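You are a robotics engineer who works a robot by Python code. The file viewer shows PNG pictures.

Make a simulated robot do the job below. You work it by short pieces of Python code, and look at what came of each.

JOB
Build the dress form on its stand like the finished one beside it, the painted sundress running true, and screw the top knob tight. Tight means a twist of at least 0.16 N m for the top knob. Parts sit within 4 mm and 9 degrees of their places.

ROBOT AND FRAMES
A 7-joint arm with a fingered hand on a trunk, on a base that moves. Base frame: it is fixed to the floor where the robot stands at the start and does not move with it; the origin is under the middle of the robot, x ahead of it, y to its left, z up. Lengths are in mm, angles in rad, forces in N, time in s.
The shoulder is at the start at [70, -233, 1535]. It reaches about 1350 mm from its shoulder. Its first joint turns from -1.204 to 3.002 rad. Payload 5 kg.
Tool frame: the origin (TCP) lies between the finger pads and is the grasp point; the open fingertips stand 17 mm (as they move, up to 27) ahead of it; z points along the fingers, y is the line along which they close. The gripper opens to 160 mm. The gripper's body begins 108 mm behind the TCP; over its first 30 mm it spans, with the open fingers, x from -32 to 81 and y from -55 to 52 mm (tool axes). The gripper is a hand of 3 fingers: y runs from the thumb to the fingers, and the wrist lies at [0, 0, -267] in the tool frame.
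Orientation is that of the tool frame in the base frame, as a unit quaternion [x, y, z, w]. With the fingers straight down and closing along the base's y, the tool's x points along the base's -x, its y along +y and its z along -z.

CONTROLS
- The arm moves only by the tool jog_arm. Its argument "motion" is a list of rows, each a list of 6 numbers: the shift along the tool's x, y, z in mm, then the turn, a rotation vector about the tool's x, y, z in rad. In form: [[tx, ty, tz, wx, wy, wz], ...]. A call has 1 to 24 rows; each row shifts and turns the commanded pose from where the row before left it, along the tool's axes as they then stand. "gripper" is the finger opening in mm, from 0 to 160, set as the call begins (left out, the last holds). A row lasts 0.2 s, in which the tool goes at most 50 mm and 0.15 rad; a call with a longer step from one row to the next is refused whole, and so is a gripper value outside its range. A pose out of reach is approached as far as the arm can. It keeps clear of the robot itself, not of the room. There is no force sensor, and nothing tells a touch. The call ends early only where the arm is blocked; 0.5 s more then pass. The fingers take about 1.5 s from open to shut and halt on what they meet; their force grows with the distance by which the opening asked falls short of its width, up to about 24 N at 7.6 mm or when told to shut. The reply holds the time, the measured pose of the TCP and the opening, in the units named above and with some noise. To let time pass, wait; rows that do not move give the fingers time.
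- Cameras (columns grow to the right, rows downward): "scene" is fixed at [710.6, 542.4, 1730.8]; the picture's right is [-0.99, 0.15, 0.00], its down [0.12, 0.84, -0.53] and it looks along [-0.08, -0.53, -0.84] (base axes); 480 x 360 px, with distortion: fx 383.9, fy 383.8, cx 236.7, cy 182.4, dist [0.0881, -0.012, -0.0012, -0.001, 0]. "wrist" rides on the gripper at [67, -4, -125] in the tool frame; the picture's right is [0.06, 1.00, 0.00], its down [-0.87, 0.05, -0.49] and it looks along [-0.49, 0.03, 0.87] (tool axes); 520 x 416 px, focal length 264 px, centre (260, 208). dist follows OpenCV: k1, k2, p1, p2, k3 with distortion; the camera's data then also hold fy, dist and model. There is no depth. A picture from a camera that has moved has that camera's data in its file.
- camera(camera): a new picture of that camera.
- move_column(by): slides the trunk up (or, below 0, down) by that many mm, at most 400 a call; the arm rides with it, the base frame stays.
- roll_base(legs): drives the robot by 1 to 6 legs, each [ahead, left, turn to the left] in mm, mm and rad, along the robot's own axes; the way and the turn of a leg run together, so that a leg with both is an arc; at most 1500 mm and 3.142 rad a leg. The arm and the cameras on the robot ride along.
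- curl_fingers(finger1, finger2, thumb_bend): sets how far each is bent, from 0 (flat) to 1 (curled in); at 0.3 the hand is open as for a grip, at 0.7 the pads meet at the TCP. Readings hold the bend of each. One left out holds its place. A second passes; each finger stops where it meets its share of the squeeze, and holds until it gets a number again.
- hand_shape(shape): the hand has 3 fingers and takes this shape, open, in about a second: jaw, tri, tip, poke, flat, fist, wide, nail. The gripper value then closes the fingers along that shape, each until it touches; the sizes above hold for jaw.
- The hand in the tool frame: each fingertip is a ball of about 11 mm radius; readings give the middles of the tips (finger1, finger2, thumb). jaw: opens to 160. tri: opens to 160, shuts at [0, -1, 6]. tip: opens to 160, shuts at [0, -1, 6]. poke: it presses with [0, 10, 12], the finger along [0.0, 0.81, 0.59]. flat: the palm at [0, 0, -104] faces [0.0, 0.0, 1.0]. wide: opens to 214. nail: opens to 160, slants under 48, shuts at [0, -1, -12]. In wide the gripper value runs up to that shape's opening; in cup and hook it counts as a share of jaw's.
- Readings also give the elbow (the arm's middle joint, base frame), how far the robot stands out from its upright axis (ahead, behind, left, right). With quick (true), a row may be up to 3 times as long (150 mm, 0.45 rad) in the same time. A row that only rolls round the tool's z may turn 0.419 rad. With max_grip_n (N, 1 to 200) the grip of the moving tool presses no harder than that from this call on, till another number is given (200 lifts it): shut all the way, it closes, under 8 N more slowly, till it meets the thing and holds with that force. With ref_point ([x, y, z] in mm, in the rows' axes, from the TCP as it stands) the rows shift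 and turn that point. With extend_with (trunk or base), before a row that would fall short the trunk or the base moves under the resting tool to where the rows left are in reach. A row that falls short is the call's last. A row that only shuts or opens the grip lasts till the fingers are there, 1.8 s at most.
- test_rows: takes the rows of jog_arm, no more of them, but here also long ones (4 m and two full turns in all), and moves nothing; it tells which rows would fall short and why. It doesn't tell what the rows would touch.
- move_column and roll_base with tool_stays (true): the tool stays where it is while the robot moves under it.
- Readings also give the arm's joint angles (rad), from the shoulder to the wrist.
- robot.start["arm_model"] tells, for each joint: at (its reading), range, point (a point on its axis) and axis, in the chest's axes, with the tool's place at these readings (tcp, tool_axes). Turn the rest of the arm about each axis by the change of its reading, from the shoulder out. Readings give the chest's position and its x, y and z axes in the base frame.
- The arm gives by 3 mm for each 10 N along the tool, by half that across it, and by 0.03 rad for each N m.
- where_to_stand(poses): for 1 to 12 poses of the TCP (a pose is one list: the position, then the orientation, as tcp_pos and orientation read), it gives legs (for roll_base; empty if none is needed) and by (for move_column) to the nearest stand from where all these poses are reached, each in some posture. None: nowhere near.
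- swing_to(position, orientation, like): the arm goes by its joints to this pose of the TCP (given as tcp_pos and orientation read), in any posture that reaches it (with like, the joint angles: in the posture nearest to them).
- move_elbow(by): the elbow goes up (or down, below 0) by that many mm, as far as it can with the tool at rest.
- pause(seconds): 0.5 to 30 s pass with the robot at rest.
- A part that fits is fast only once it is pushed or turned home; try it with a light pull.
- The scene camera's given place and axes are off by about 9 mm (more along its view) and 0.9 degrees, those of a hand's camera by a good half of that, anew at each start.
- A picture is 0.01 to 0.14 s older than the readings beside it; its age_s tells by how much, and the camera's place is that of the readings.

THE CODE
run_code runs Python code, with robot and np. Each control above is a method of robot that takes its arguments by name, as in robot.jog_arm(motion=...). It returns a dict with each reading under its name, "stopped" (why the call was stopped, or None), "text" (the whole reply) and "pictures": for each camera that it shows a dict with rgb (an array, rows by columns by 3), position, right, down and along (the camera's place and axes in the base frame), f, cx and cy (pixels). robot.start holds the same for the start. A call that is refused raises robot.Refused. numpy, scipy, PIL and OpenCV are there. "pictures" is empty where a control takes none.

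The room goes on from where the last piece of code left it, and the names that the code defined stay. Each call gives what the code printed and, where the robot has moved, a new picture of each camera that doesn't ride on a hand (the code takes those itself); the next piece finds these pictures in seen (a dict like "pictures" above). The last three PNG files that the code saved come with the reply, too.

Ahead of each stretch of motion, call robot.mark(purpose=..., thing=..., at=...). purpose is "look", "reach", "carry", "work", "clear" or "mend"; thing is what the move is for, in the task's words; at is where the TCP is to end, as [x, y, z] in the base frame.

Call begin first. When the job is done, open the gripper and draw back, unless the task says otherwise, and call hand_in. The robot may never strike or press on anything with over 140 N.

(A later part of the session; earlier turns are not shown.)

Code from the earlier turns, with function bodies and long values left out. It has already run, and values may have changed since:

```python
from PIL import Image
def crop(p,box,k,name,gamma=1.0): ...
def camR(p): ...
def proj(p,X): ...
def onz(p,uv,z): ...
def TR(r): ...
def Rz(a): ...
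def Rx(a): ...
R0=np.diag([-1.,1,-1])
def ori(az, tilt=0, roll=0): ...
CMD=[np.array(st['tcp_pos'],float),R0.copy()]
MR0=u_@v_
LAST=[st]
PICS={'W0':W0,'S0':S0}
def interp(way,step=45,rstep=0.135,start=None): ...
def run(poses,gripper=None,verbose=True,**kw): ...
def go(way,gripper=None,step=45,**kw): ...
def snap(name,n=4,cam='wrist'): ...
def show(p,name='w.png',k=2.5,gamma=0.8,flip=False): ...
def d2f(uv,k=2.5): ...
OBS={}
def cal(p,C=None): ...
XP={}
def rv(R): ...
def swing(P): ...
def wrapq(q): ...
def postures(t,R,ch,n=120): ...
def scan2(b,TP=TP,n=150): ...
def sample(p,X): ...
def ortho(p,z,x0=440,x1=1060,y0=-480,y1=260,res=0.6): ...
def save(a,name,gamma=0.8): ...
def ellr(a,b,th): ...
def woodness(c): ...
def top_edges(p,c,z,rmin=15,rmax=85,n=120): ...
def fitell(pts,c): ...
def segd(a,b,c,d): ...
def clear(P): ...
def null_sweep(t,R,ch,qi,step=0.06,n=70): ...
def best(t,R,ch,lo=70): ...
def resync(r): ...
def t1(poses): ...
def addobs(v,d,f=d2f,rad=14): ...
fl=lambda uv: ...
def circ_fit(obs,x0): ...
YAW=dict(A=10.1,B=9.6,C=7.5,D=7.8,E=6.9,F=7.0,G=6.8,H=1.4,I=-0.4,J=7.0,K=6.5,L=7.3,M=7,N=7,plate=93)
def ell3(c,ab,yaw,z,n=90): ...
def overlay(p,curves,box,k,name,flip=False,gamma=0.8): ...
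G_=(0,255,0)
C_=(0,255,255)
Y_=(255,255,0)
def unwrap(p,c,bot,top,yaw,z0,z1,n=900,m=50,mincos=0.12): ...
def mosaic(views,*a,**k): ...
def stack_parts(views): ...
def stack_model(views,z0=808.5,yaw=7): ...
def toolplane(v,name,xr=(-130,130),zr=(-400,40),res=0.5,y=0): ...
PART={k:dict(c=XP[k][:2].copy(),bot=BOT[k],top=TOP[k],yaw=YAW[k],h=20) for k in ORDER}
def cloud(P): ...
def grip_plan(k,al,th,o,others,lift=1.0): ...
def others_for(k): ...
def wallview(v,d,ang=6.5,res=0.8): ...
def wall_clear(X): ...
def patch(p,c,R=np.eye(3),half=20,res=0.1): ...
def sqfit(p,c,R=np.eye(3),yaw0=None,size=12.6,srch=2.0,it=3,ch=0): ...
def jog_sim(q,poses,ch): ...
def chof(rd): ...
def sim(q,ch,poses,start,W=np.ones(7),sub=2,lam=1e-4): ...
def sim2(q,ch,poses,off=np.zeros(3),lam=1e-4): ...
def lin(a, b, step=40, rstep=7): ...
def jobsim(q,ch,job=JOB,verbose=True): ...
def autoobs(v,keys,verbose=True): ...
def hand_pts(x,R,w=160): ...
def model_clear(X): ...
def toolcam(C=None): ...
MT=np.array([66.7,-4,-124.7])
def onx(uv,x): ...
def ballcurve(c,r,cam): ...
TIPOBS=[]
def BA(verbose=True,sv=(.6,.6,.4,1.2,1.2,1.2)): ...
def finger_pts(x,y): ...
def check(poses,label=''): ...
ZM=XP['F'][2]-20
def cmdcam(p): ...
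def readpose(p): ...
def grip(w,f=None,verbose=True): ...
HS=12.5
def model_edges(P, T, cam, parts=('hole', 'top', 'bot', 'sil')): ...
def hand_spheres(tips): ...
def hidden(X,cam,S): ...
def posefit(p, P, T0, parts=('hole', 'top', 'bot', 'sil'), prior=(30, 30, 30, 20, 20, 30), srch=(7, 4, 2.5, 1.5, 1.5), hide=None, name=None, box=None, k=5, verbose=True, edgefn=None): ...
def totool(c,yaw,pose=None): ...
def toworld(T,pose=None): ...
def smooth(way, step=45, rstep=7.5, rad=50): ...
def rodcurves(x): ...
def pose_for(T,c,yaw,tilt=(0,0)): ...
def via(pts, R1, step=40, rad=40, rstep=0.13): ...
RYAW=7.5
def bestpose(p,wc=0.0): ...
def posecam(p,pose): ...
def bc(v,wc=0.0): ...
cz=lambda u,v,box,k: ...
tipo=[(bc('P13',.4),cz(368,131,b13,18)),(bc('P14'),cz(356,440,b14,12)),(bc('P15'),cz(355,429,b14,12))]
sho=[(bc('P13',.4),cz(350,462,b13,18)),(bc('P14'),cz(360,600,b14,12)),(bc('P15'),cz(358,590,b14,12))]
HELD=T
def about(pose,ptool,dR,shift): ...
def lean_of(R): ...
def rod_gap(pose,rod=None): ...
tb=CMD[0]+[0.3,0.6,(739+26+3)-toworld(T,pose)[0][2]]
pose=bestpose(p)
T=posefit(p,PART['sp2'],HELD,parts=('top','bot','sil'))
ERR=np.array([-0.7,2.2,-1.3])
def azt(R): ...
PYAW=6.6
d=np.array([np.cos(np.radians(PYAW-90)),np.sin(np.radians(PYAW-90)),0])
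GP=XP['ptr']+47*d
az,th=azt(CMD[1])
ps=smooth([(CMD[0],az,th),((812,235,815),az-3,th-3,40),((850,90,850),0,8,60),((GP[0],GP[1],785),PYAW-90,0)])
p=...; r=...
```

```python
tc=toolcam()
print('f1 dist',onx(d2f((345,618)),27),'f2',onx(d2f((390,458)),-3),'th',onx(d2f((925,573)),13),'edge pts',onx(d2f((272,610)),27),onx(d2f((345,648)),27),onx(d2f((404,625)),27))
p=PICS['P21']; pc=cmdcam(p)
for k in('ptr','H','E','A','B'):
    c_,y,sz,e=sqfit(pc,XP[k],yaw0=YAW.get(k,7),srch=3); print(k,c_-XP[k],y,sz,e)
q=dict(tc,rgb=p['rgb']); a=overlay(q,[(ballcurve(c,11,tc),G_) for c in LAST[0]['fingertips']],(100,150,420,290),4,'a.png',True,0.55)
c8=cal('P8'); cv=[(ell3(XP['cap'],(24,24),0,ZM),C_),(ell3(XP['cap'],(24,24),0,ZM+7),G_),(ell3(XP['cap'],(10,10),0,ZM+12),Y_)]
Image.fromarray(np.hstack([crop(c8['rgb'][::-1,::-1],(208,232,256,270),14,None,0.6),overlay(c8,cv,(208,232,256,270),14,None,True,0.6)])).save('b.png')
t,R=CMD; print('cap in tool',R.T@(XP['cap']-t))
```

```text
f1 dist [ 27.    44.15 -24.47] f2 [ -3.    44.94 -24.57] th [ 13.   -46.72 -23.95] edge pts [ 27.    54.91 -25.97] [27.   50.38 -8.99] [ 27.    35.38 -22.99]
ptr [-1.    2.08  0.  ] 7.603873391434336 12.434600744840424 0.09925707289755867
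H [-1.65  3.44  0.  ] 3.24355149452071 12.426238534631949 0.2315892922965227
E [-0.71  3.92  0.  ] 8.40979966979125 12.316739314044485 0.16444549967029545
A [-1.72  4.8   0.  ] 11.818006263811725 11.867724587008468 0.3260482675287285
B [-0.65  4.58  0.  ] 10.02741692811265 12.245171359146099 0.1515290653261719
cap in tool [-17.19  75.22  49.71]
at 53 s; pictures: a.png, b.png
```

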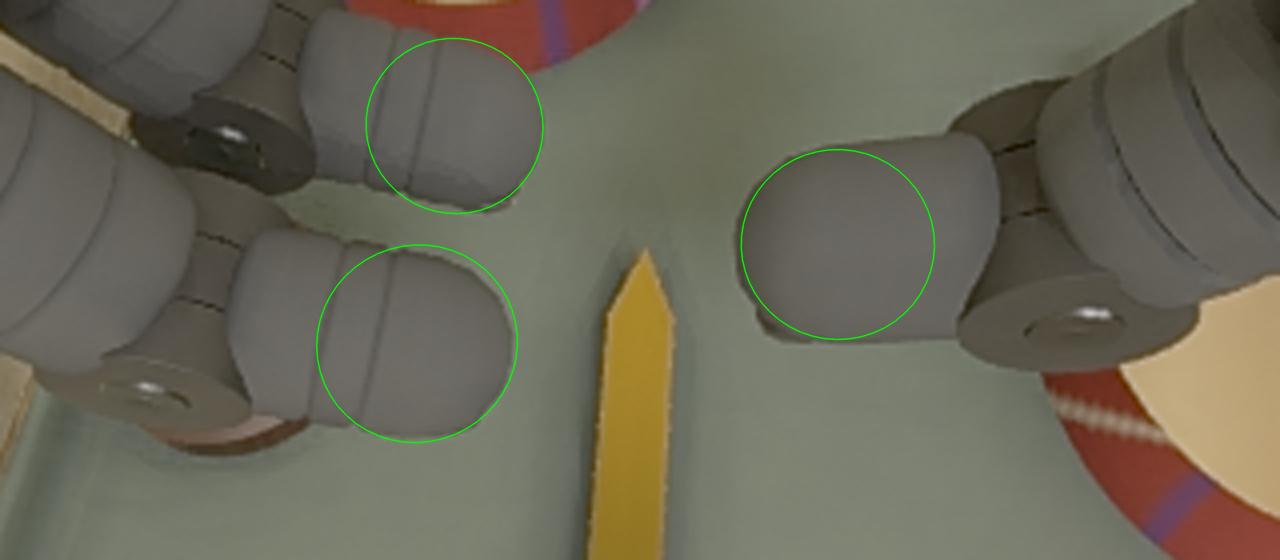

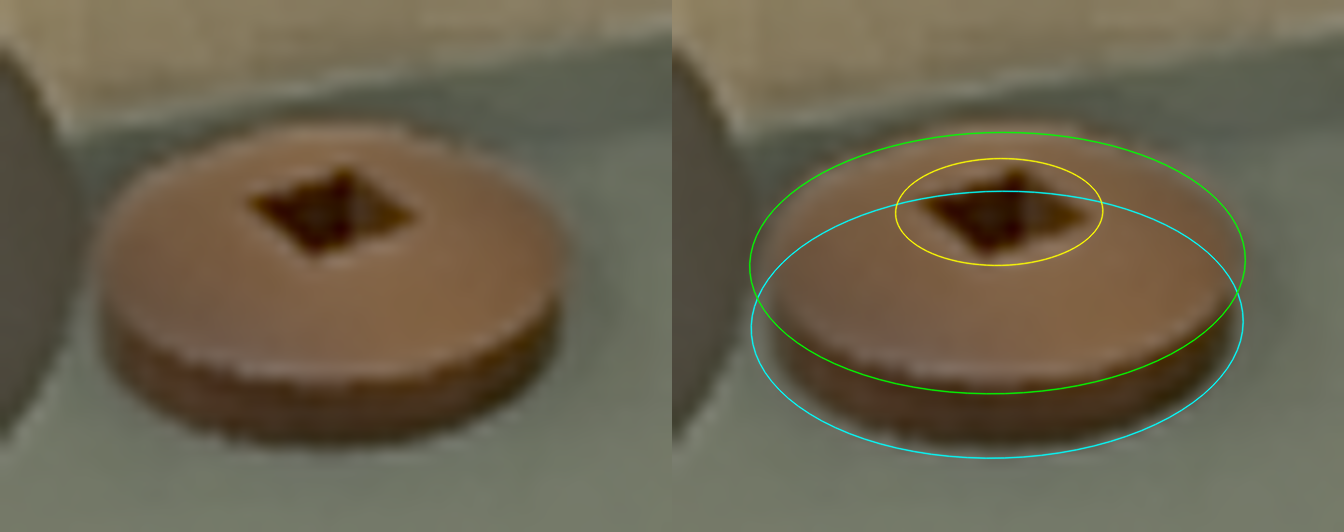

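```python
def nominal_from_pose(p,pose):
    t,R=pose; p['position0']=p.get('position0',p['position']); p['R0']=p.get('R0',camR(p))
    p['position']=t+R@MT; p['right'],p['down'],p['along']=(R@MR0).T
def readpose(p):
    R=p.get('R0',camR(p)); u_,s_,v_=np.linalg.svd(R); R=u_@v_@MR0.T; return p.get('position0',p['position'])-R@MT,R
for v in PICS:
    if v[0]=='P': nominal_from_pose(PICS[v],bestpose(PICS[v],0.25 if v in('P1','P2','P4','P5','P7','P9','P21','P13') else 0))
autoobs('P21',['ptr','H','E','A','B'])
autoobs('P10a',['L','I','ptr'])
OBS[('P13','rodsh')]=sho[0][1]; OBS[('P14','rodsh')]=sho[1][1]; OBS[('P15','rodsh')]=sho[2][1]; OBS[('P18','rodsh')]=d2f((639,210))
for v,o in zip(('P13','P14','P15'),tipo): OBS[(v,'rodtip')]=o[1]
OBS[('P18','rodtip')]=d2f((639,92)); OBS[('P13','rodbase')]=cz(345,620,np.array((242,310)),18)
TIPOBS+=[(np.array(c),proj(tc,c)[0]-np.array(d)) for c,d in zip(LAST[0]['fingertips'],[(-0.6,0.3),(0,0),(-0.3,0)])]
s=BA(True,sv=(.5,.5,.5,1.5,1.5,1.5))
```

```text
P21 ptr [-0.48  1.48] yaw 7.5 size 12.47 e 0.10 
P21 H [-1.16  1.98] yaw 3.4 size 12.49 e 0.24 
P21 E [-0.9   1.96] yaw 8.4 size 12.41 e 0.17 
P21 B [-1.04  1.31] yaw 9.7 size 12.37 e 0.18 
P10a L [1.08 1.02] yaw 5.8 size 12.36 e 0.15 
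P10a ptr [1.46 0.84] yaw 7.1 size 12.42 e 0.11 
A [ 956.66 -337.1   743.68] [0.74 0.57 0.57]
B [ 813.57 -344.68  743.71] [0.47 0.44 0.56]
C [ 699.39 -386.02  743.65] [0.48 0.48 0.56]
D [ 586.69 -384.7   743.71] [0.56 0.56 0.57]
E [ 805.76 -210.26  743.66] [0.37 0.34 0.54]
F [ 679.97 -225.32  743.66] [0.36 0.33 0.56]
G [ 553.93 -240.56  743.7 ] [0.45 0.43 0.56]
H [ 931.48 -161.86  743.71] [0.43 0.39 0.55]
I [765.58 -68.19 743.72] [0.3  0.28 0.54]
J [660.61 -64.61 743.64] [0.29 0.29 0.55]
K [515.09  81.24 743.67] [0.38 0.49 0.56]
L [767.48 111.33 743.69] [0.33 0.36 0.54]
M [677.1  104.44 743.72] [0.35 0.34 0.54]
N [912.96 166.25 743.73] [0.55 0.45 0.56]
cap [950.5  -25.34 735.87] [0.48 0.38 0.62]
plate [531.41 -35.78 733.21] [0.35 0.39 0.79]
ptr [868.5   29.86 731.92] [0.34 0.31 0.58]
rodbase [818.36 322.58 740.06] [0.5  0.55 0.67]
rodsh [ 817.4   321.32 1100.3 ] [0.34 0.51 0.62]
rodtip [ 817.3   320.76 1115.4 ] [0.34 0.51 0.61]
sp1 [ 594.11 -109.19  749.51] [0.36 0.32 0.69]
sp2 [760.63  13.53 749.8 ] [0.28 0.27 0.55]
{'w': array([-1.09,  3.28,  5.97, -5.59, -1.15, -3.82]), 's': array([-5.18,  0.16, -3.17,  7.41, 24.37,  2.03])} [0.25 0.43 0.38 0.95 1.   0.8  1.39 1.87 1.58 1.59 1.21 1.34] rms 0.48942974130573796
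{'P1': array([ 0.01,  0.03, -0.18,  0.41, -0.93,  0.85]), 'P2': array([ 0.44,  0.41, -0.06, -0.83,  1.56,  0.06]), 'P3': array([ 0.31, -0.28, -0.39,  0.3 , -0.23,  0.47]), 'P4': array([-0.4 ,  0.02, -0.69, -1.44, -3.94,  0.05]), 'P5': array([-0.  ,  0.16,  0.34, -0.22, -0.44,  1.49]), 'P6': array([-0.01, -0.19,  0.36,  1.31,  0.38, -0.94]), 'P7': array([ 0.23, -0.14,  0.16,  0.15,  0.49, -1.04]), 'P8': array([ 0.03, -0.3 ,  0.35,  0.09,  0.6 , -0.7 ]), 'W0': array([ 0.1 , -0.13, -0.55,  1.52,  0.31,  0.78]), 'P9': array([ 0.02, -0.  ,  0.  ,  0.31,  1.13, -0.61]), 'P10a': array([ 0.3 , -0.25, -0.09,  0.38,  0.55,  0.04]), 'P13': array([-0.28, -0.07,  0.74, -1.81, -0.57,  0.17]), 'P14': array([ 0.25, -0.07, -0.04,  0.15,  0.28,  0.02]), 'P15': array([-0.23,  0.39,  0.13, -0.66, -0.44, -0.22]), 'P18': array([ 0.29,  0.23, -0.16, -0.26,  0.4 ,  0.08]), 'P21': array([ 0.34,  0.87,  0.08, -0.26,  1.66, -0.36])}
at 53 s; pictures: none, as the robot has not moved
```

```python
ZM=723.7
pc=cmdcam(PICS['P21']); c_,y,sz,e=sqfit(pc,XP['ptr'],yaw0=7,srch=3); tip=onz(pc,d2f((654,530)),731.9)[0]
d=(tip-c_)/np.linalg.norm(tip-c_); PYAW=np.degrees(np.arctan2(d[1],d[0]))+90; print(c_,y,PYAW,np.linalg.norm(tip-c_))
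GP=c_+47*d; Rg=ori(PYAW-90,0); tg=np.r_[GP[:2],727.8]+Rg[:,1]*0.8
r=go([(tg+[0,0,10],Rg,25),(tg,Rg,5)]); print(r['fingertips'])
p=snap('P22',3); show(p,'a.png',flip=True); print(bestpose(p)[0]-CMD[0]); print(sqfit(cmdcam(p),c_,yaw0=7,srch=3))
```

```text
[867.29  31.23 731.92] 7.565601717799015 6.608216343867483 83.47130776311992
t 54.6 tcp [872.3 -17.3 729.7] err [-1.19 -1.93  1.9 ] rot [-0.33  0.14 -0.12] w 23.8 q [1.033, 0.998, -1.716, 1.236, -0.915, -0.089, 2.075] elbow [589.7, -200.4, 1358.1] None
[[14.9, 22.6, -11.4], [-14.9, 23.0, -11.2], [0.2, -24.2, -13.4]]
[-1.26 -2.03  2.03]
(array([868.94,  31.63, 731.92]), np.float64(7.216969504175882), np.float64(12.399957117134877), np.float64(0.04808741349626492))
at 55 s; pictures: scene, a.png
```

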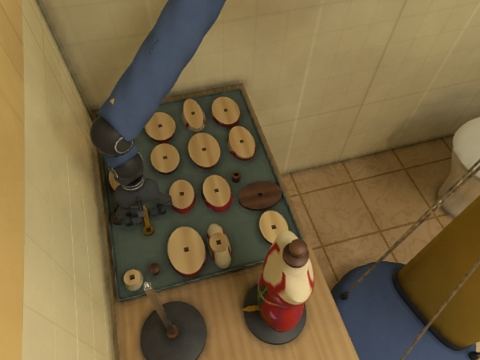

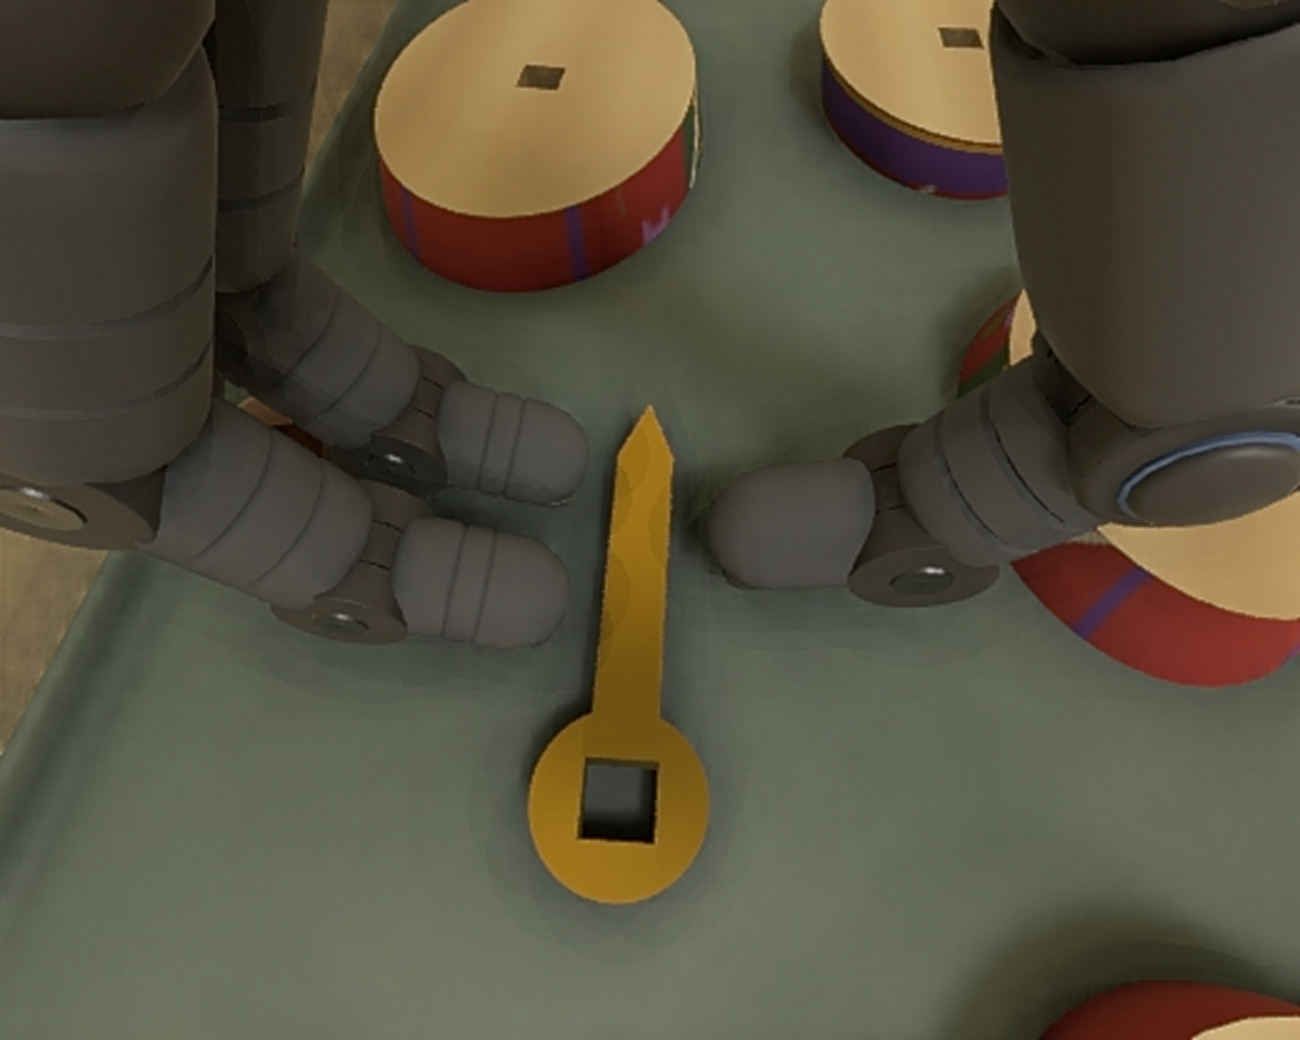

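```python
def ptr_edges(P,T,cam,parts):
    pts=[];tan=[];lab=[]
    if 'hole' in parts:
        for k in range(4):
            n=Rz(90*k)[:,0]; u=Rz(90*k)[:,1]
            for s in np.linspace(-.38,.38,9): pts.append(n*HS/2+u*s*HS); tan.append(u); lab.append('hole')
    for a in np.radians(np.arange(35,326,5)): pts.append([15*np.cos(a),15*np.sin(a),0]); tan.append([-np.sin(a),np.cos(a),0]); lab.append('ring')
    for sg in(1,-1):
        for x in np.arange(17,69,2.): pts.append([x,6*sg,0]); tan.append([1,0,0]); lab.append('arm')
        for s in np.linspace(.15,.8,8): pts.append([70+14*s,6*sg*(1-s),0]); tan.append(np.array([14,-6*sg,0])/15.23); lab.append('tip')
    return np.array(pts,float),np.array(tan,float),np.array(lab)
_hs=hand_spheres
def hand_spheres(tips):
    if tips[0][2]>-4: return _hs(tips)
    S=[]
    for i,(x,y,z) in enumerate(tips):
        for f in np.linspace(0,1,5): S.append((x,y+np.sign(y)*22*f,z-13*f,11.5 if i<2 else 12.8))
    return np.array(S)
for v in('P21','P22'):
    Ta=posefit(PICS[v],None,totool(c_+[.8,0,0],PYAW-90,PICS[v]['cmd']),edgefn=ptr_edges,prior=(30,30,30,1,1,30),name='a.png'); print(toworld(Ta,PICS[v]['cmd']),Ta[0])
```

```text
fit dx [ 0.   -0.7  -1.7   0.39 -0.65  0.15] sd [0.04 0.04 0.41 1.17 0.43 0.06] n 163 medres {np.str_('hole'): 0.14, np.str_('arm'): 0.09, np.str_('ring'): 0.08, np.str_('tip'): 0.08}
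(array([867.4 ,  31.14, 730.22]), np.float64(-83.24496389349906), array([-0.46,  0.6 ])) [48.65 -0.46 54.78]
fit dx [-0.13  1.01 -1.87  0.86 -0.43  0.12] sd [0.03 0.03 0.24 1.38 0.23 0.05] n 163 medres {np.str_('hole'): 0.09, np.str_('arm'): 0.12, np.str_('ring'): 0.11, np.str_('tip'): 0.1}
(array([869.08,  31.47, 730.04]), np.float64(-83.27657059150162), array([-0.9 ,  0.32])) [47.04  1.01 -2.24]
at 55 s; pictures: a.png
```

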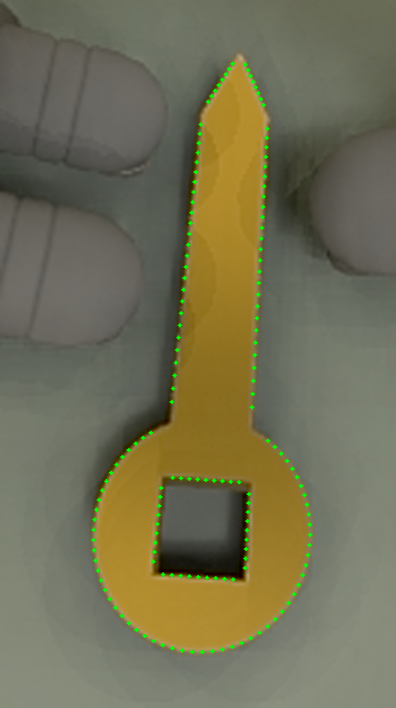

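```python
r=run([(CMD[0]+CMD[1][:,1]*1.2+[0,0,-1.3],CMD[1])]); print(r['fingertips'])
r=grip(0,8); p=snap('P23',3)
Tb=posefit(p,None,(Ta[0]+[0,-1.2,-1.3],Ta[1]),edgefn=ptr_edges,prior=(30,30,30,10,10,30),name='a.png'); print(toworld(Tb),Tb[0])
```

```text
t 55.3 tcp [874.4 -16.1 726.8] err [-0.29 -0.87  0.3 ] rot [-0.33  0.14 -0.12] w 23.8 q [1.031, 0.993, -1.714, 1.227, -0.913, -0.087, 2.072] elbow [587.8, -199.5, 1356.1] None
[[14.9, 22.6, -11.4], [-14.9, 23.0, -11.2], [0.2, -24.2, -13.4]]
grip t 57.0 w 3.6 tips [[15.8, 12.1, -11.0], [-14.6, 12.0, -10.9], [-0.4, -15.2, -13.2]] bend [0.74, 0.74, 0.59] err [ 0.01 -1.27  0.8 ] None
fit dx [ 0.31 -1.51 -0.13  0.8  -0.19 -0.26] sd [0.03 0.04 0.2  1.49 0.23 0.06] n 133 medres {np.str_('hole'): 0.13, np.str_('arm'): 0.17, np.str_('ring'): 0.11, np.str_('tip'): 0.1}
(array([867.62,  30.99, 729.89]), np.float64(-83.53690816966709), array([-1.72,  0.43])) [46.73 -1.7  -3.39]
at 57 s; pictures: scene, a.png
```

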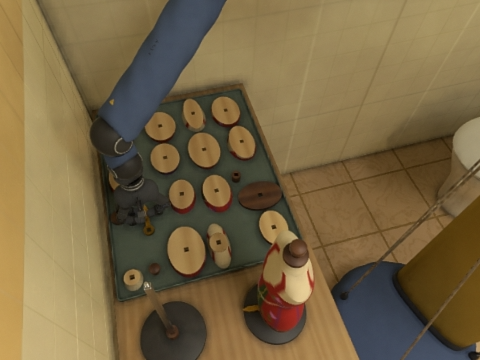

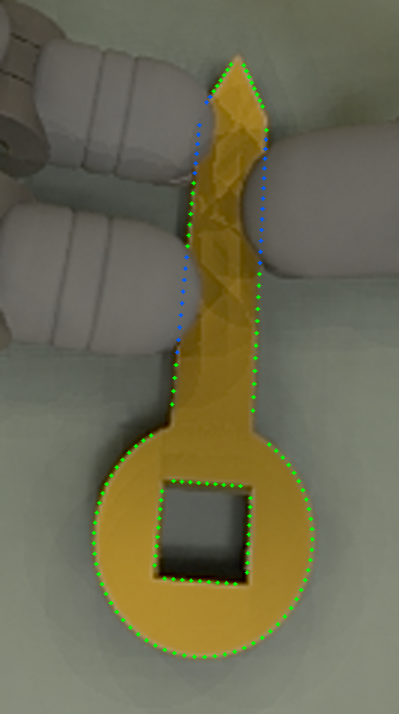

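```python
robot.mark(purpose='carry',thing='pointer',at=[864,327,770])
r=go([(CMD[0]+[0,0,24],None,8),(CMD[0]+[0,0,60],None,20)]); print(r['fingertips']); p=snap('P24',4)
Tb=posefit(p,None,Tb,edgefn=ptr_edges,prior=(30,30,30,10,10,30),name='a.png'); print(toworld(Tb),Tb[0]); show(p,'b.png',flip=True)
```

```text
t 58.5 tcp [874.5 -15.3 788. ] err [-0.19 -0.07  1.5 ] rot [-0.32 -0.02 -0.12] w 2.6 q [1.098, 1.058, -1.702, 1.337, -0.988, -0.11, 2.108] elbow [584.8, -221.0, 1390.5] None
[[15.8, 12.1, -11.0], [-14.6, 12.0, -10.9], [0.9, -15.5, -13.3]]
fit dx [ 0.15 -0.01 -1.54 -4.07 -0.7  -0.06] sd [0.03 0.05 0.24 1.65 0.26 0.07] n 134 medres {np.str_('hole'): 0.67, np.str_('arm'): 0.36, np.str_('ring'): 0.07, np.str_('tip'): 0.13}
(array([867.68,  30.83, 788.35]), np.float64(-83.59142239252459), array([2.25, 1.58])) [46.56 -1.66 -1.85]
at 58 s; pictures: scene, a.png, b.png
```

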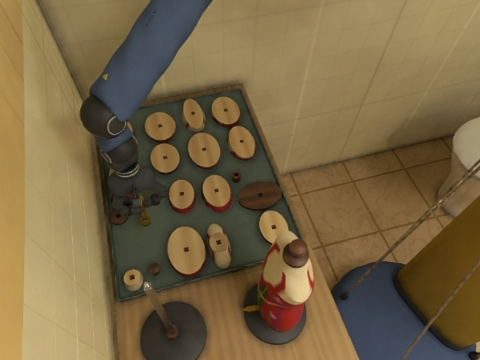

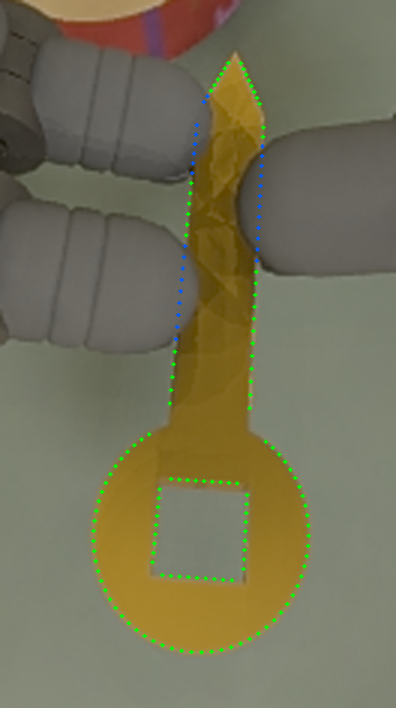

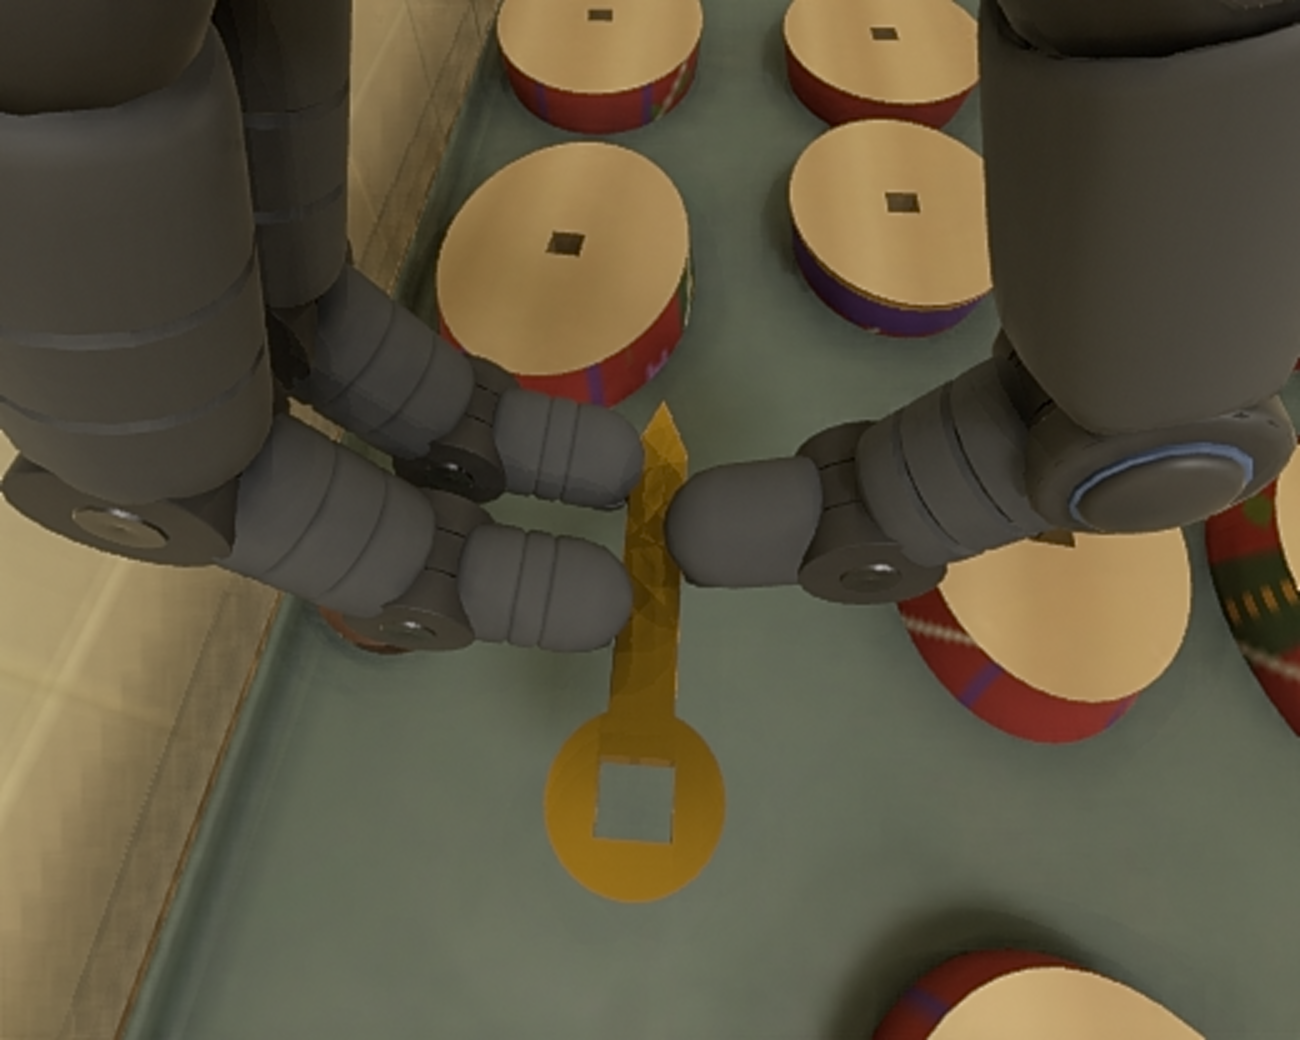

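```python
RODXY=np.array([817.35,321.1]); ZSH=1100.3; ZTIP=1115.4
HELD=(Tb[0],R0.T@Rz(-0.2))
print(toworld(HELD),toworld(Tb))
tg,Rg=pose_for(HELD,[*RODXY,1134],RYAW); print(tg,azt(Rg))
az,th=azt(CMD[1])
ps=smooth([(CMD[0],az,0),((868,215,1150),-10,0,90),(tg,azt(Rg)[0],0)])
if check(ps):
    r=run(ps); p=snap('P25',6); pose=bestpose(p); print(pose[0]-CMD[0])
    T=posefit(p,None,HELD,edgefn=ptr_edges,parts=(),prior=(30,30,30,2,10,30)); print(toworld(T,pose),T[0])
    RX=np.array([*RODXY,ZSH,7.5,11.6,0,0]); bx=(210,275,300,365)
    a=crop(p['rgb'][::-1,::-1],bx,8,None,0.7); b=overlay(posecam(p,pose),rodcurves(RX),bx,8,None,True,0.7)
    Image.fromarray(np.hstack([a,b])).save('b.png'); show(p,'a.png',flip=True)
```

```text
(array([867.68,  30.83, 788.35]), np.float64(-83.59178365613252), array([0., 0.])) (array([867.68,  30.83, 788.35]), np.float64(-83.59142239252459), array([2.25, 1.58]))
[ 863.27  328.99 1132.15] (np.float64(7.699999999999998), np.float64(8.537736462515939e-07))
 n 14 err 0.0 arm clear [ 45. 289. 209.] hand-model 232 swing 104..117 marg [1.32 1.15 0.81 0.82 0.01 1.88 0.93] qend [ 1.64  0.75 -1.75  1.63 -1.43  0.04  1.13]
    every row is in reach
t 61.7 tcp [ 864.4  327.3 1132.1] err [ 1.13 -1.69 -0.05] rot [-0.11 -0.01 -0.02] w 2.5 q [1.798, 0.719, -2.021, 1.669, -1.26, 0.134, 1.187] elbow [689.7, -41.4, 1623.1] None
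[ 0.75 -1.85 -1.23]
fit dx [-0.32  0.11  0.94  0.38  0.07  0.11] sd [0.04 0.05 0.22 1.35 0.25 0.07] n 97 medres {np.str_('arm'): 0.34, np.str_('ring'): 0.08, np.str_('tip'): 0.11}
(array([ 817.76,  319.34, 1133.73]), np.float64(7.583337516085604), array([ 0.12, -0.29])) [46.88 -1.55 -2.8 ]
at 62 s; pictures: scene, b.png, a.png
```

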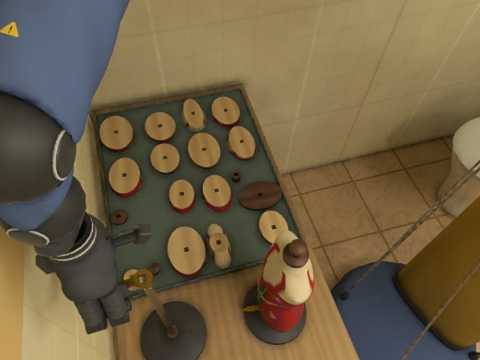

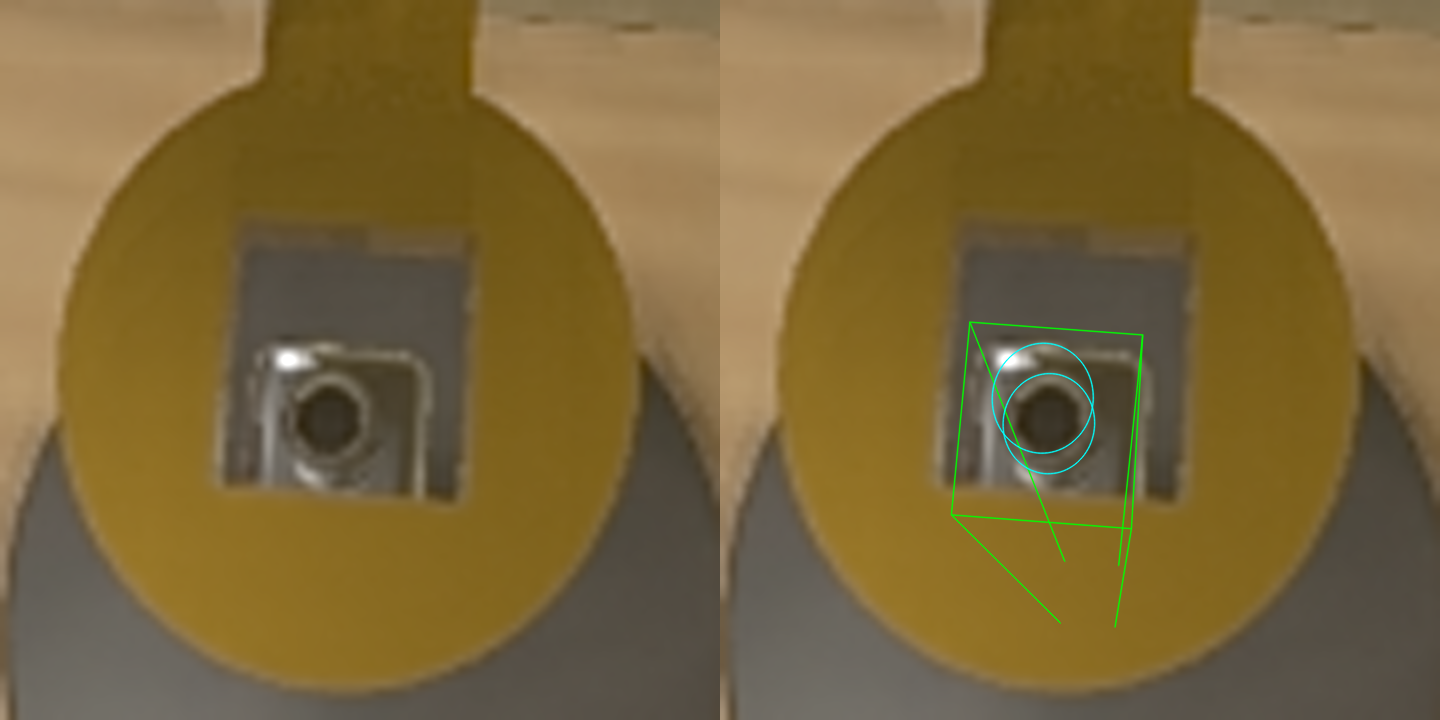

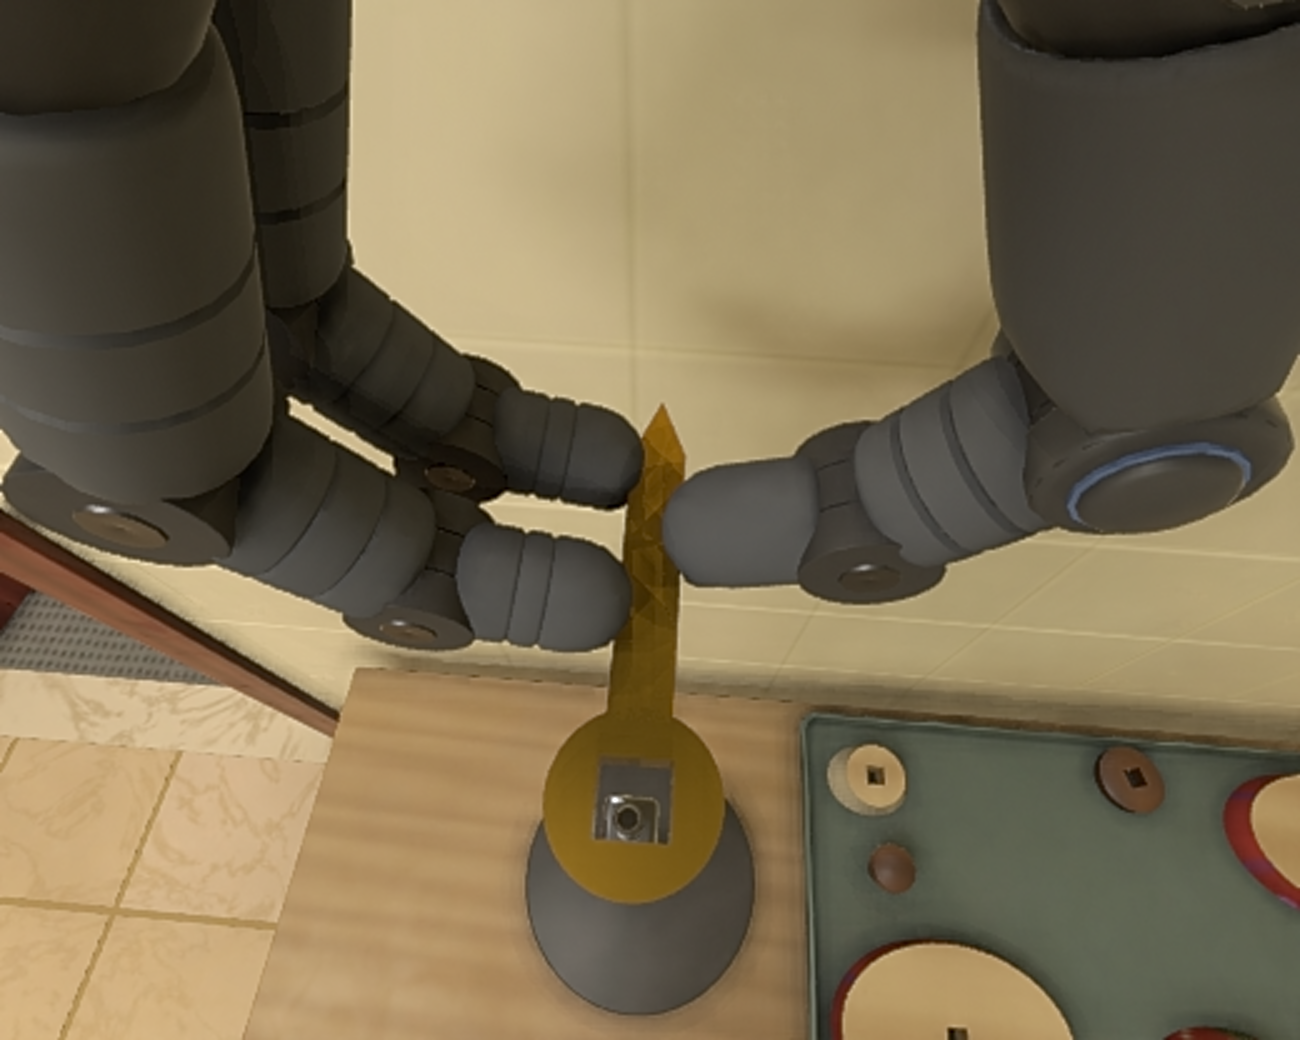

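```python
pc=cmdcam(p); zerr=-0.6
s_=onz(pc,cz(328,419,np.array(bx[:2]),8),ZTIP-zerr)[0]; h_=toworld(T)[0]; print(s_,h_,s_-h_)
HELD=(T[0],HELD[1])
tg=CMD[0]+np.r_[(s_-h_)[:2],ZSH+8+3-zerr-h_[2]]
r=go([(tg+[0,0,12],None,12),(tg,None,6)]); p=snap('P26',6); pose=bestpose(p); print(pose[0]-CMD[0])
T=posefit(p,None,HELD,edgefn=ptr_edges,parts=(),prior=(30,30,30,2,10,30)); print(toworld(T,pose),T[0])
tc=dict(toolcam(),rgb=p['rgb']); sq=np.array([[1,1,0],[-1,1,0],[-1,-1,0],[1,-1,0],[1,1,0]])*5.8
a=crop(p['rgb'][::-1,::-1],bx,8,None,0.7); b=overlay(tc,[((sq+[0,0,-11])@T[1].T+T[0],G_),(ell3((0,0),(2.7,2.7),0,4)@T[1].T+T[0],C_)],bx,8,None,True,0.7)
Image.fromarray(np.hstack([a,b])).save('b.png')
```

```text
[ 815.55  322.39 1116.  ] [ 817.01  321.17 1134.94] [ -1.46   1.22 -18.94]
t 62.7 tcp [ 862.2  328.9 1108.2] err [ 0.4  -1.31 -0.9 ] rot [-0.24  0.1   0.1 ] w 2.5 q [1.787, 0.707, -2.047, 1.665, -1.23, 0.127, 1.194] elbow [692.6, -33.6, 1612.6] None
[-0.2  -1.   -0.89]
fit dx [0.   0.   0.02 0.26 0.08 0.11] sd [0.04 0.05 0.23 1.33 0.25 0.07] n 97 medres {np.str_('arm'): 0.31, np.str_('ring'): 0.08, np.str_('tip'): 0.11}
(array([ 815.36,  321.36, 1111.12]), np.float64(7.656512304299424), array([ 0.19, -0.06])) [46.88 -1.55 -2.82]
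at 63 s; pictures: scene, b.png
```

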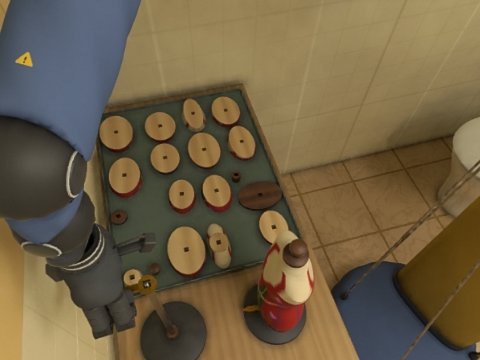

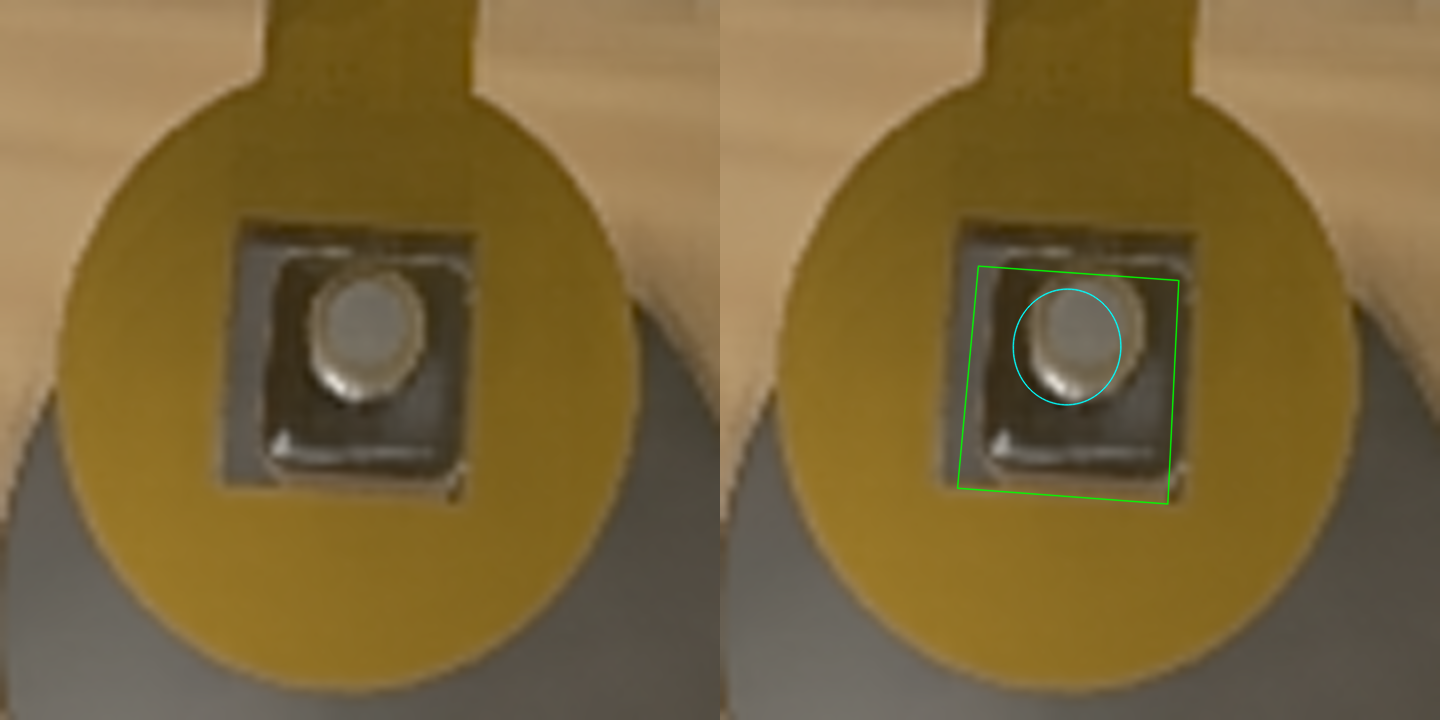

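```python
d=CMD[1]@np.array([-1.0,-1.0,0])
r=go([(CMD[0]+d+[0,0,-1.2],None,5),(CMD[0]+d+[0,0,-9],None,2.7)]); p=snap('P27',4); pose=bestpose(p); print(pose[0]-CMD[0],r['fingertips'])
T=posefit(p,None,HELD,edgefn=ptr_edges,parts=(),prior=(30,30,30,2,10,30)); print(toworld(T,pose),T[0],toworld(T))
tc=dict(toolcam(),rgb=p['rgb'])
a=crop(p['rgb'][::-1,::-1],bx,8,None,0.7); b=overlay(tc,[((sq+[0,0,-2])@T[1].T+T[0],G_),(ell3((0,0),(2.7,2.7),0,13)@T[1].T+T[0],C_)],bx,8,None,True,0.7)
Image.fromarray(np.hstack([a,b])).save('b.png')
S=snap('S27',8,'scene'); crop(S,(70,200,190,340),8,'a.png',0.6);
```

```text
t 63.8 tcp [ 863.9  330.2 1101.9] err [0.97 0.85 1.8 ] rot [-0.13  0.22  0.1 ] w 2.4 q [1.777, 0.707, -2.047, 1.658, -1.223, 0.122, 1.189] elbow [696.2, -36.2, 1608.5] None
[0.76 0.06 1.46] [[15.7, 12.0, -10.9], [-14.8, 11.3, -11.5], [0.9, -15.5, -13.3]]
fit dx [ 0.08 -0.14  0.52  0.8   0.77  0.15] sd [0.03 0.05 0.22 1.36 0.25 0.07] n 96 medres {np.str_('arm'): 0.28, np.str_('ring'): 0.1, np.str_('tip'): 0.12}
(array([ 817.54,  321.44, 1104.99]), np.float64(7.68628171423567), array([ 0.98, -0.57])) [46.8  -1.69 -3.31] (array([ 816.77,  321.4 , 1103.42]), np.float64(7.654217241465878), array([ 0.86, -0.69]))
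at 64 s; pictures: scene, b.png, a.png
```

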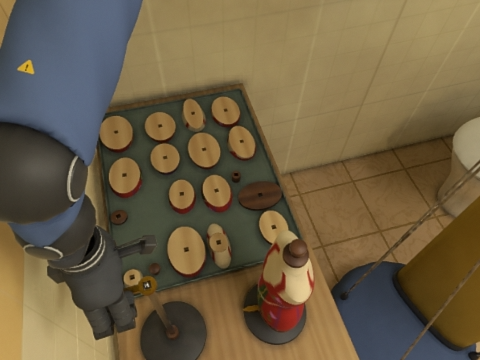

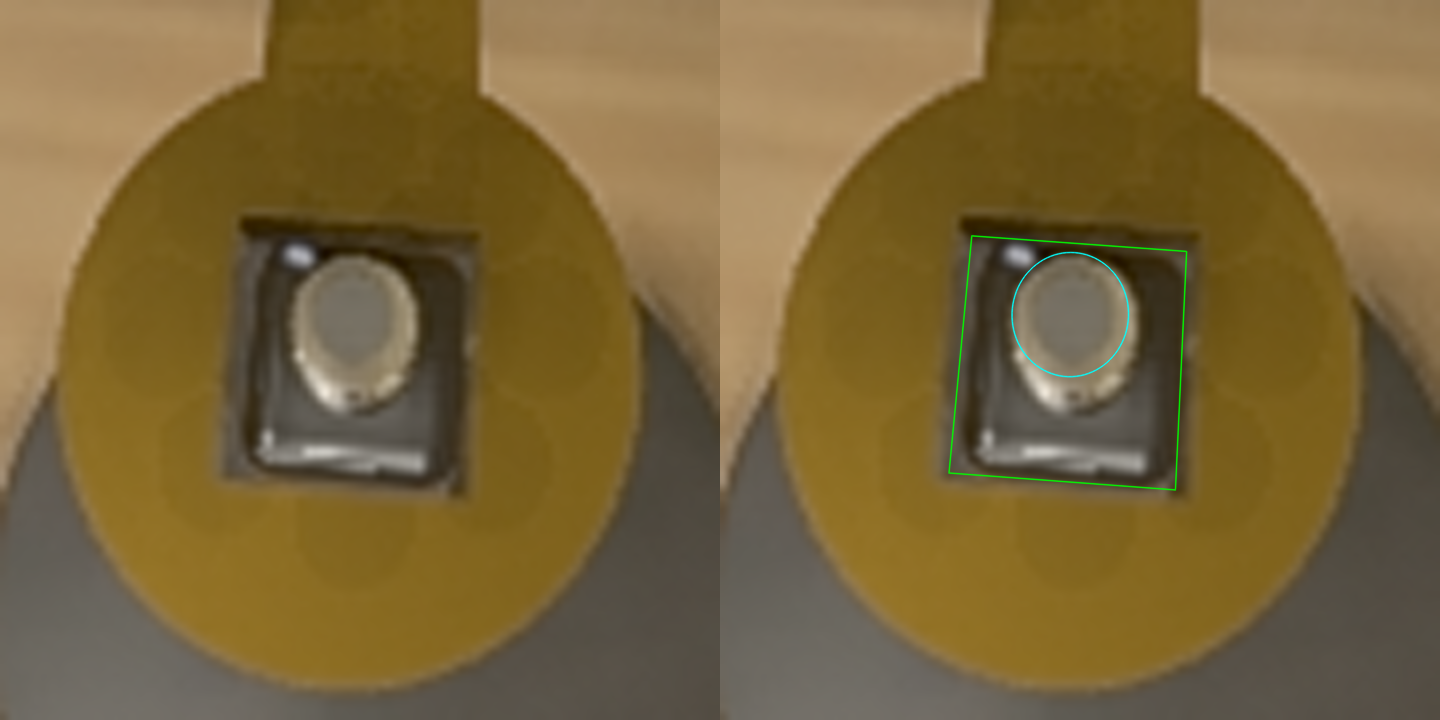

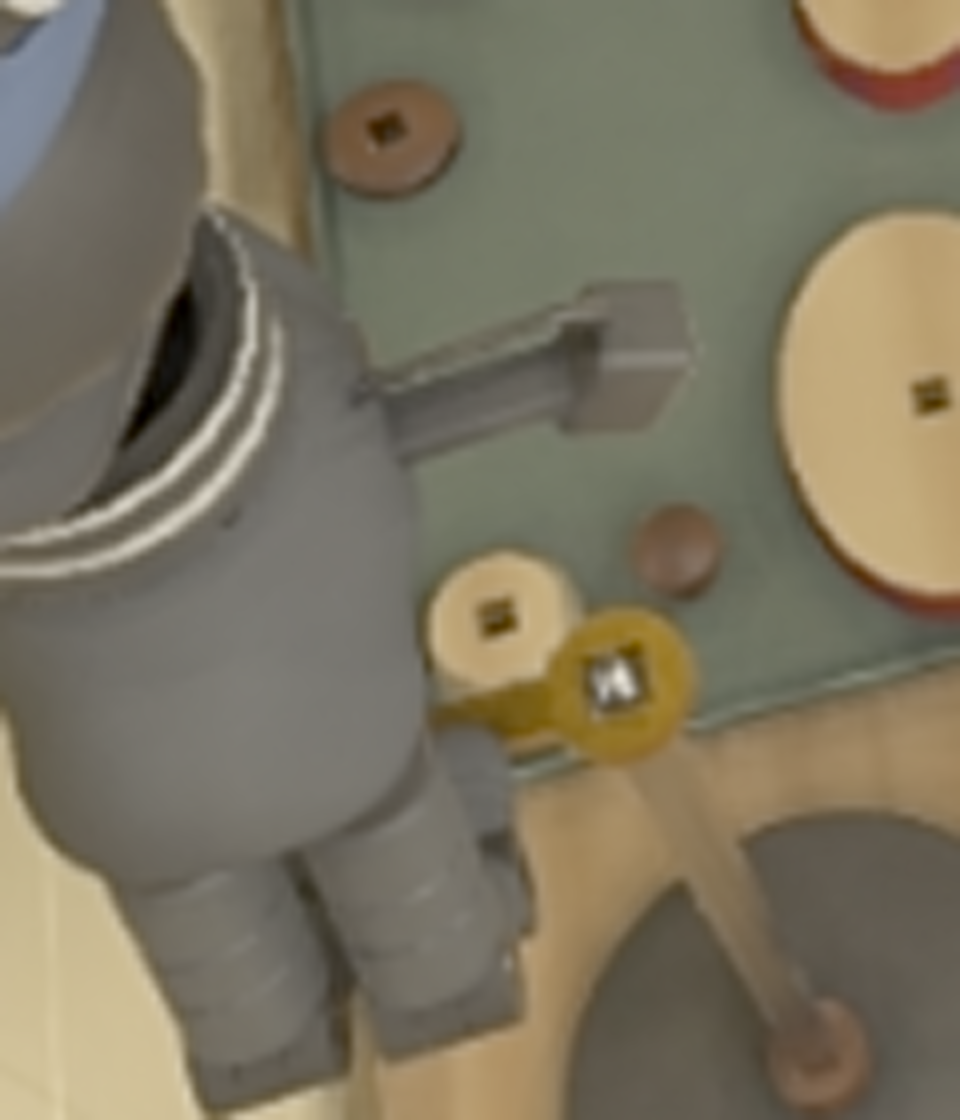

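```python
cS=cal('S27'); t,R=pose
def s2t(u,v,zt):
    uv=(np.array([u,v])+.5)/8-.5+[70,200]; X=onz(cS,uv,t[2]-zt)[0]; return R.T@(X-t)
print('pointer hole',s2t(618,683,-3.3))
for nm,u,v,z in[('br far top',385,398,-152),('br far top',570,343,-152),('br near top',398,428,-152),('br near top',575,378,-152),('br near bot',410,462,-139),('br near bot',565,410,-139),('cam near in-bottom',565,432,-136),('cam near out-bottom',650,425,-126),('cam near top',605,358,-156),('cam far top',597,284,-156),('body edge',410,480,-135),('body edge',422,640,-110)]:
    print(nm,s2t(u,v,z))
```

```text
pointer hole [47.45 -1.29 -3.19]
br far top [  36.08   -4.55 -151.91]
br far top [  66.24   -5.57 -151.84]
br near top [  37.41    1.31 -151.92]
br near top [  66.04    0.9  -151.85]
br near bot [  36.31    1.71 -138.92]
br near bot [  62.09   -0.05 -138.85]
cam near in-bottom [  61.12    2.49 -135.86]
cam near out-bottom [  74.04    0.83 -125.83]
cam near top [  71.71    0.71 -155.83]
cam far top [  72.63  -12.91 -155.81]
body edge [  35.23    3.04 -134.92]
body edge [  29.27   20.96 -109.97]
at 64 s; pictures: none, as the robot has not moved
```

```python
ctr=T[0]+T[1]@np.array([0,0,-4])
for a in(7,-7):
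    t2,R2=about(CMD,ctr,Rx(a),[0.2,0.2,-85]); print(a,R2.T@[0,0,1])
    if (R2.T@[0,0,1])[1]>0: break
ps=interp([(CMD[0]+[0,0,-12],None,6),(t2,R2,15)])
# keep the hole on the rod's axis in every row
h0=CMD[0]+CMD[1]@ctr
ps=[(np.r_[h0[:2],(t+R@ctr)[2]]-R@ctr,R) for t,R in ps]
tb=ps[-1][0]+[0.6,0.9,(740+26+4+2.5)-(ps[-1][0]+R2@ctr)[2]]
check(ps+interp([(tb,R2,30)],start=ps[-1]))
r=run(ps); p=snap('P28',4); pose=bestpose(p); print(pose[0]-CMD[0],r['fingertips']); show(p,'b.png',flip=True)
S=snap('S28',8,'scene'); crop(S,(70,200,190,340),8,'a.png',0.6);
```

```text
7 [ 0.   -0.12 -0.99]
-7 [ 0.    0.12 -0.99]
 n 16 err 0.0 arm clear [ 47. 155. -16.] hand-model 168 swing 118..125 marg [1.2  1.02 0.46 0.86 0.25 1.89 1.82] qend [ 1.35  0.62 -2.11  1.33 -0.78  0.04  1.  ]
    every row is in reach
t 65.6 tcp [ 862.5  328.1 1015.2] err [-0.44 -1.15 -0.1 ] rot [-0.33 -0.03 -0.12] w 2.2 q [1.635, 0.759, -2.03, 1.621, -1.049, 0.073, 1.117] elbow [692.9, -63.6, 1551.7] None
[-0.01 -0.54 -0.84] [[15.7, 12.0, -10.9], [-14.8, 11.3, -11.5], [0.3, -14.4, -12.1]]
at 66 s; pictures: scene, b.png, a.png
```

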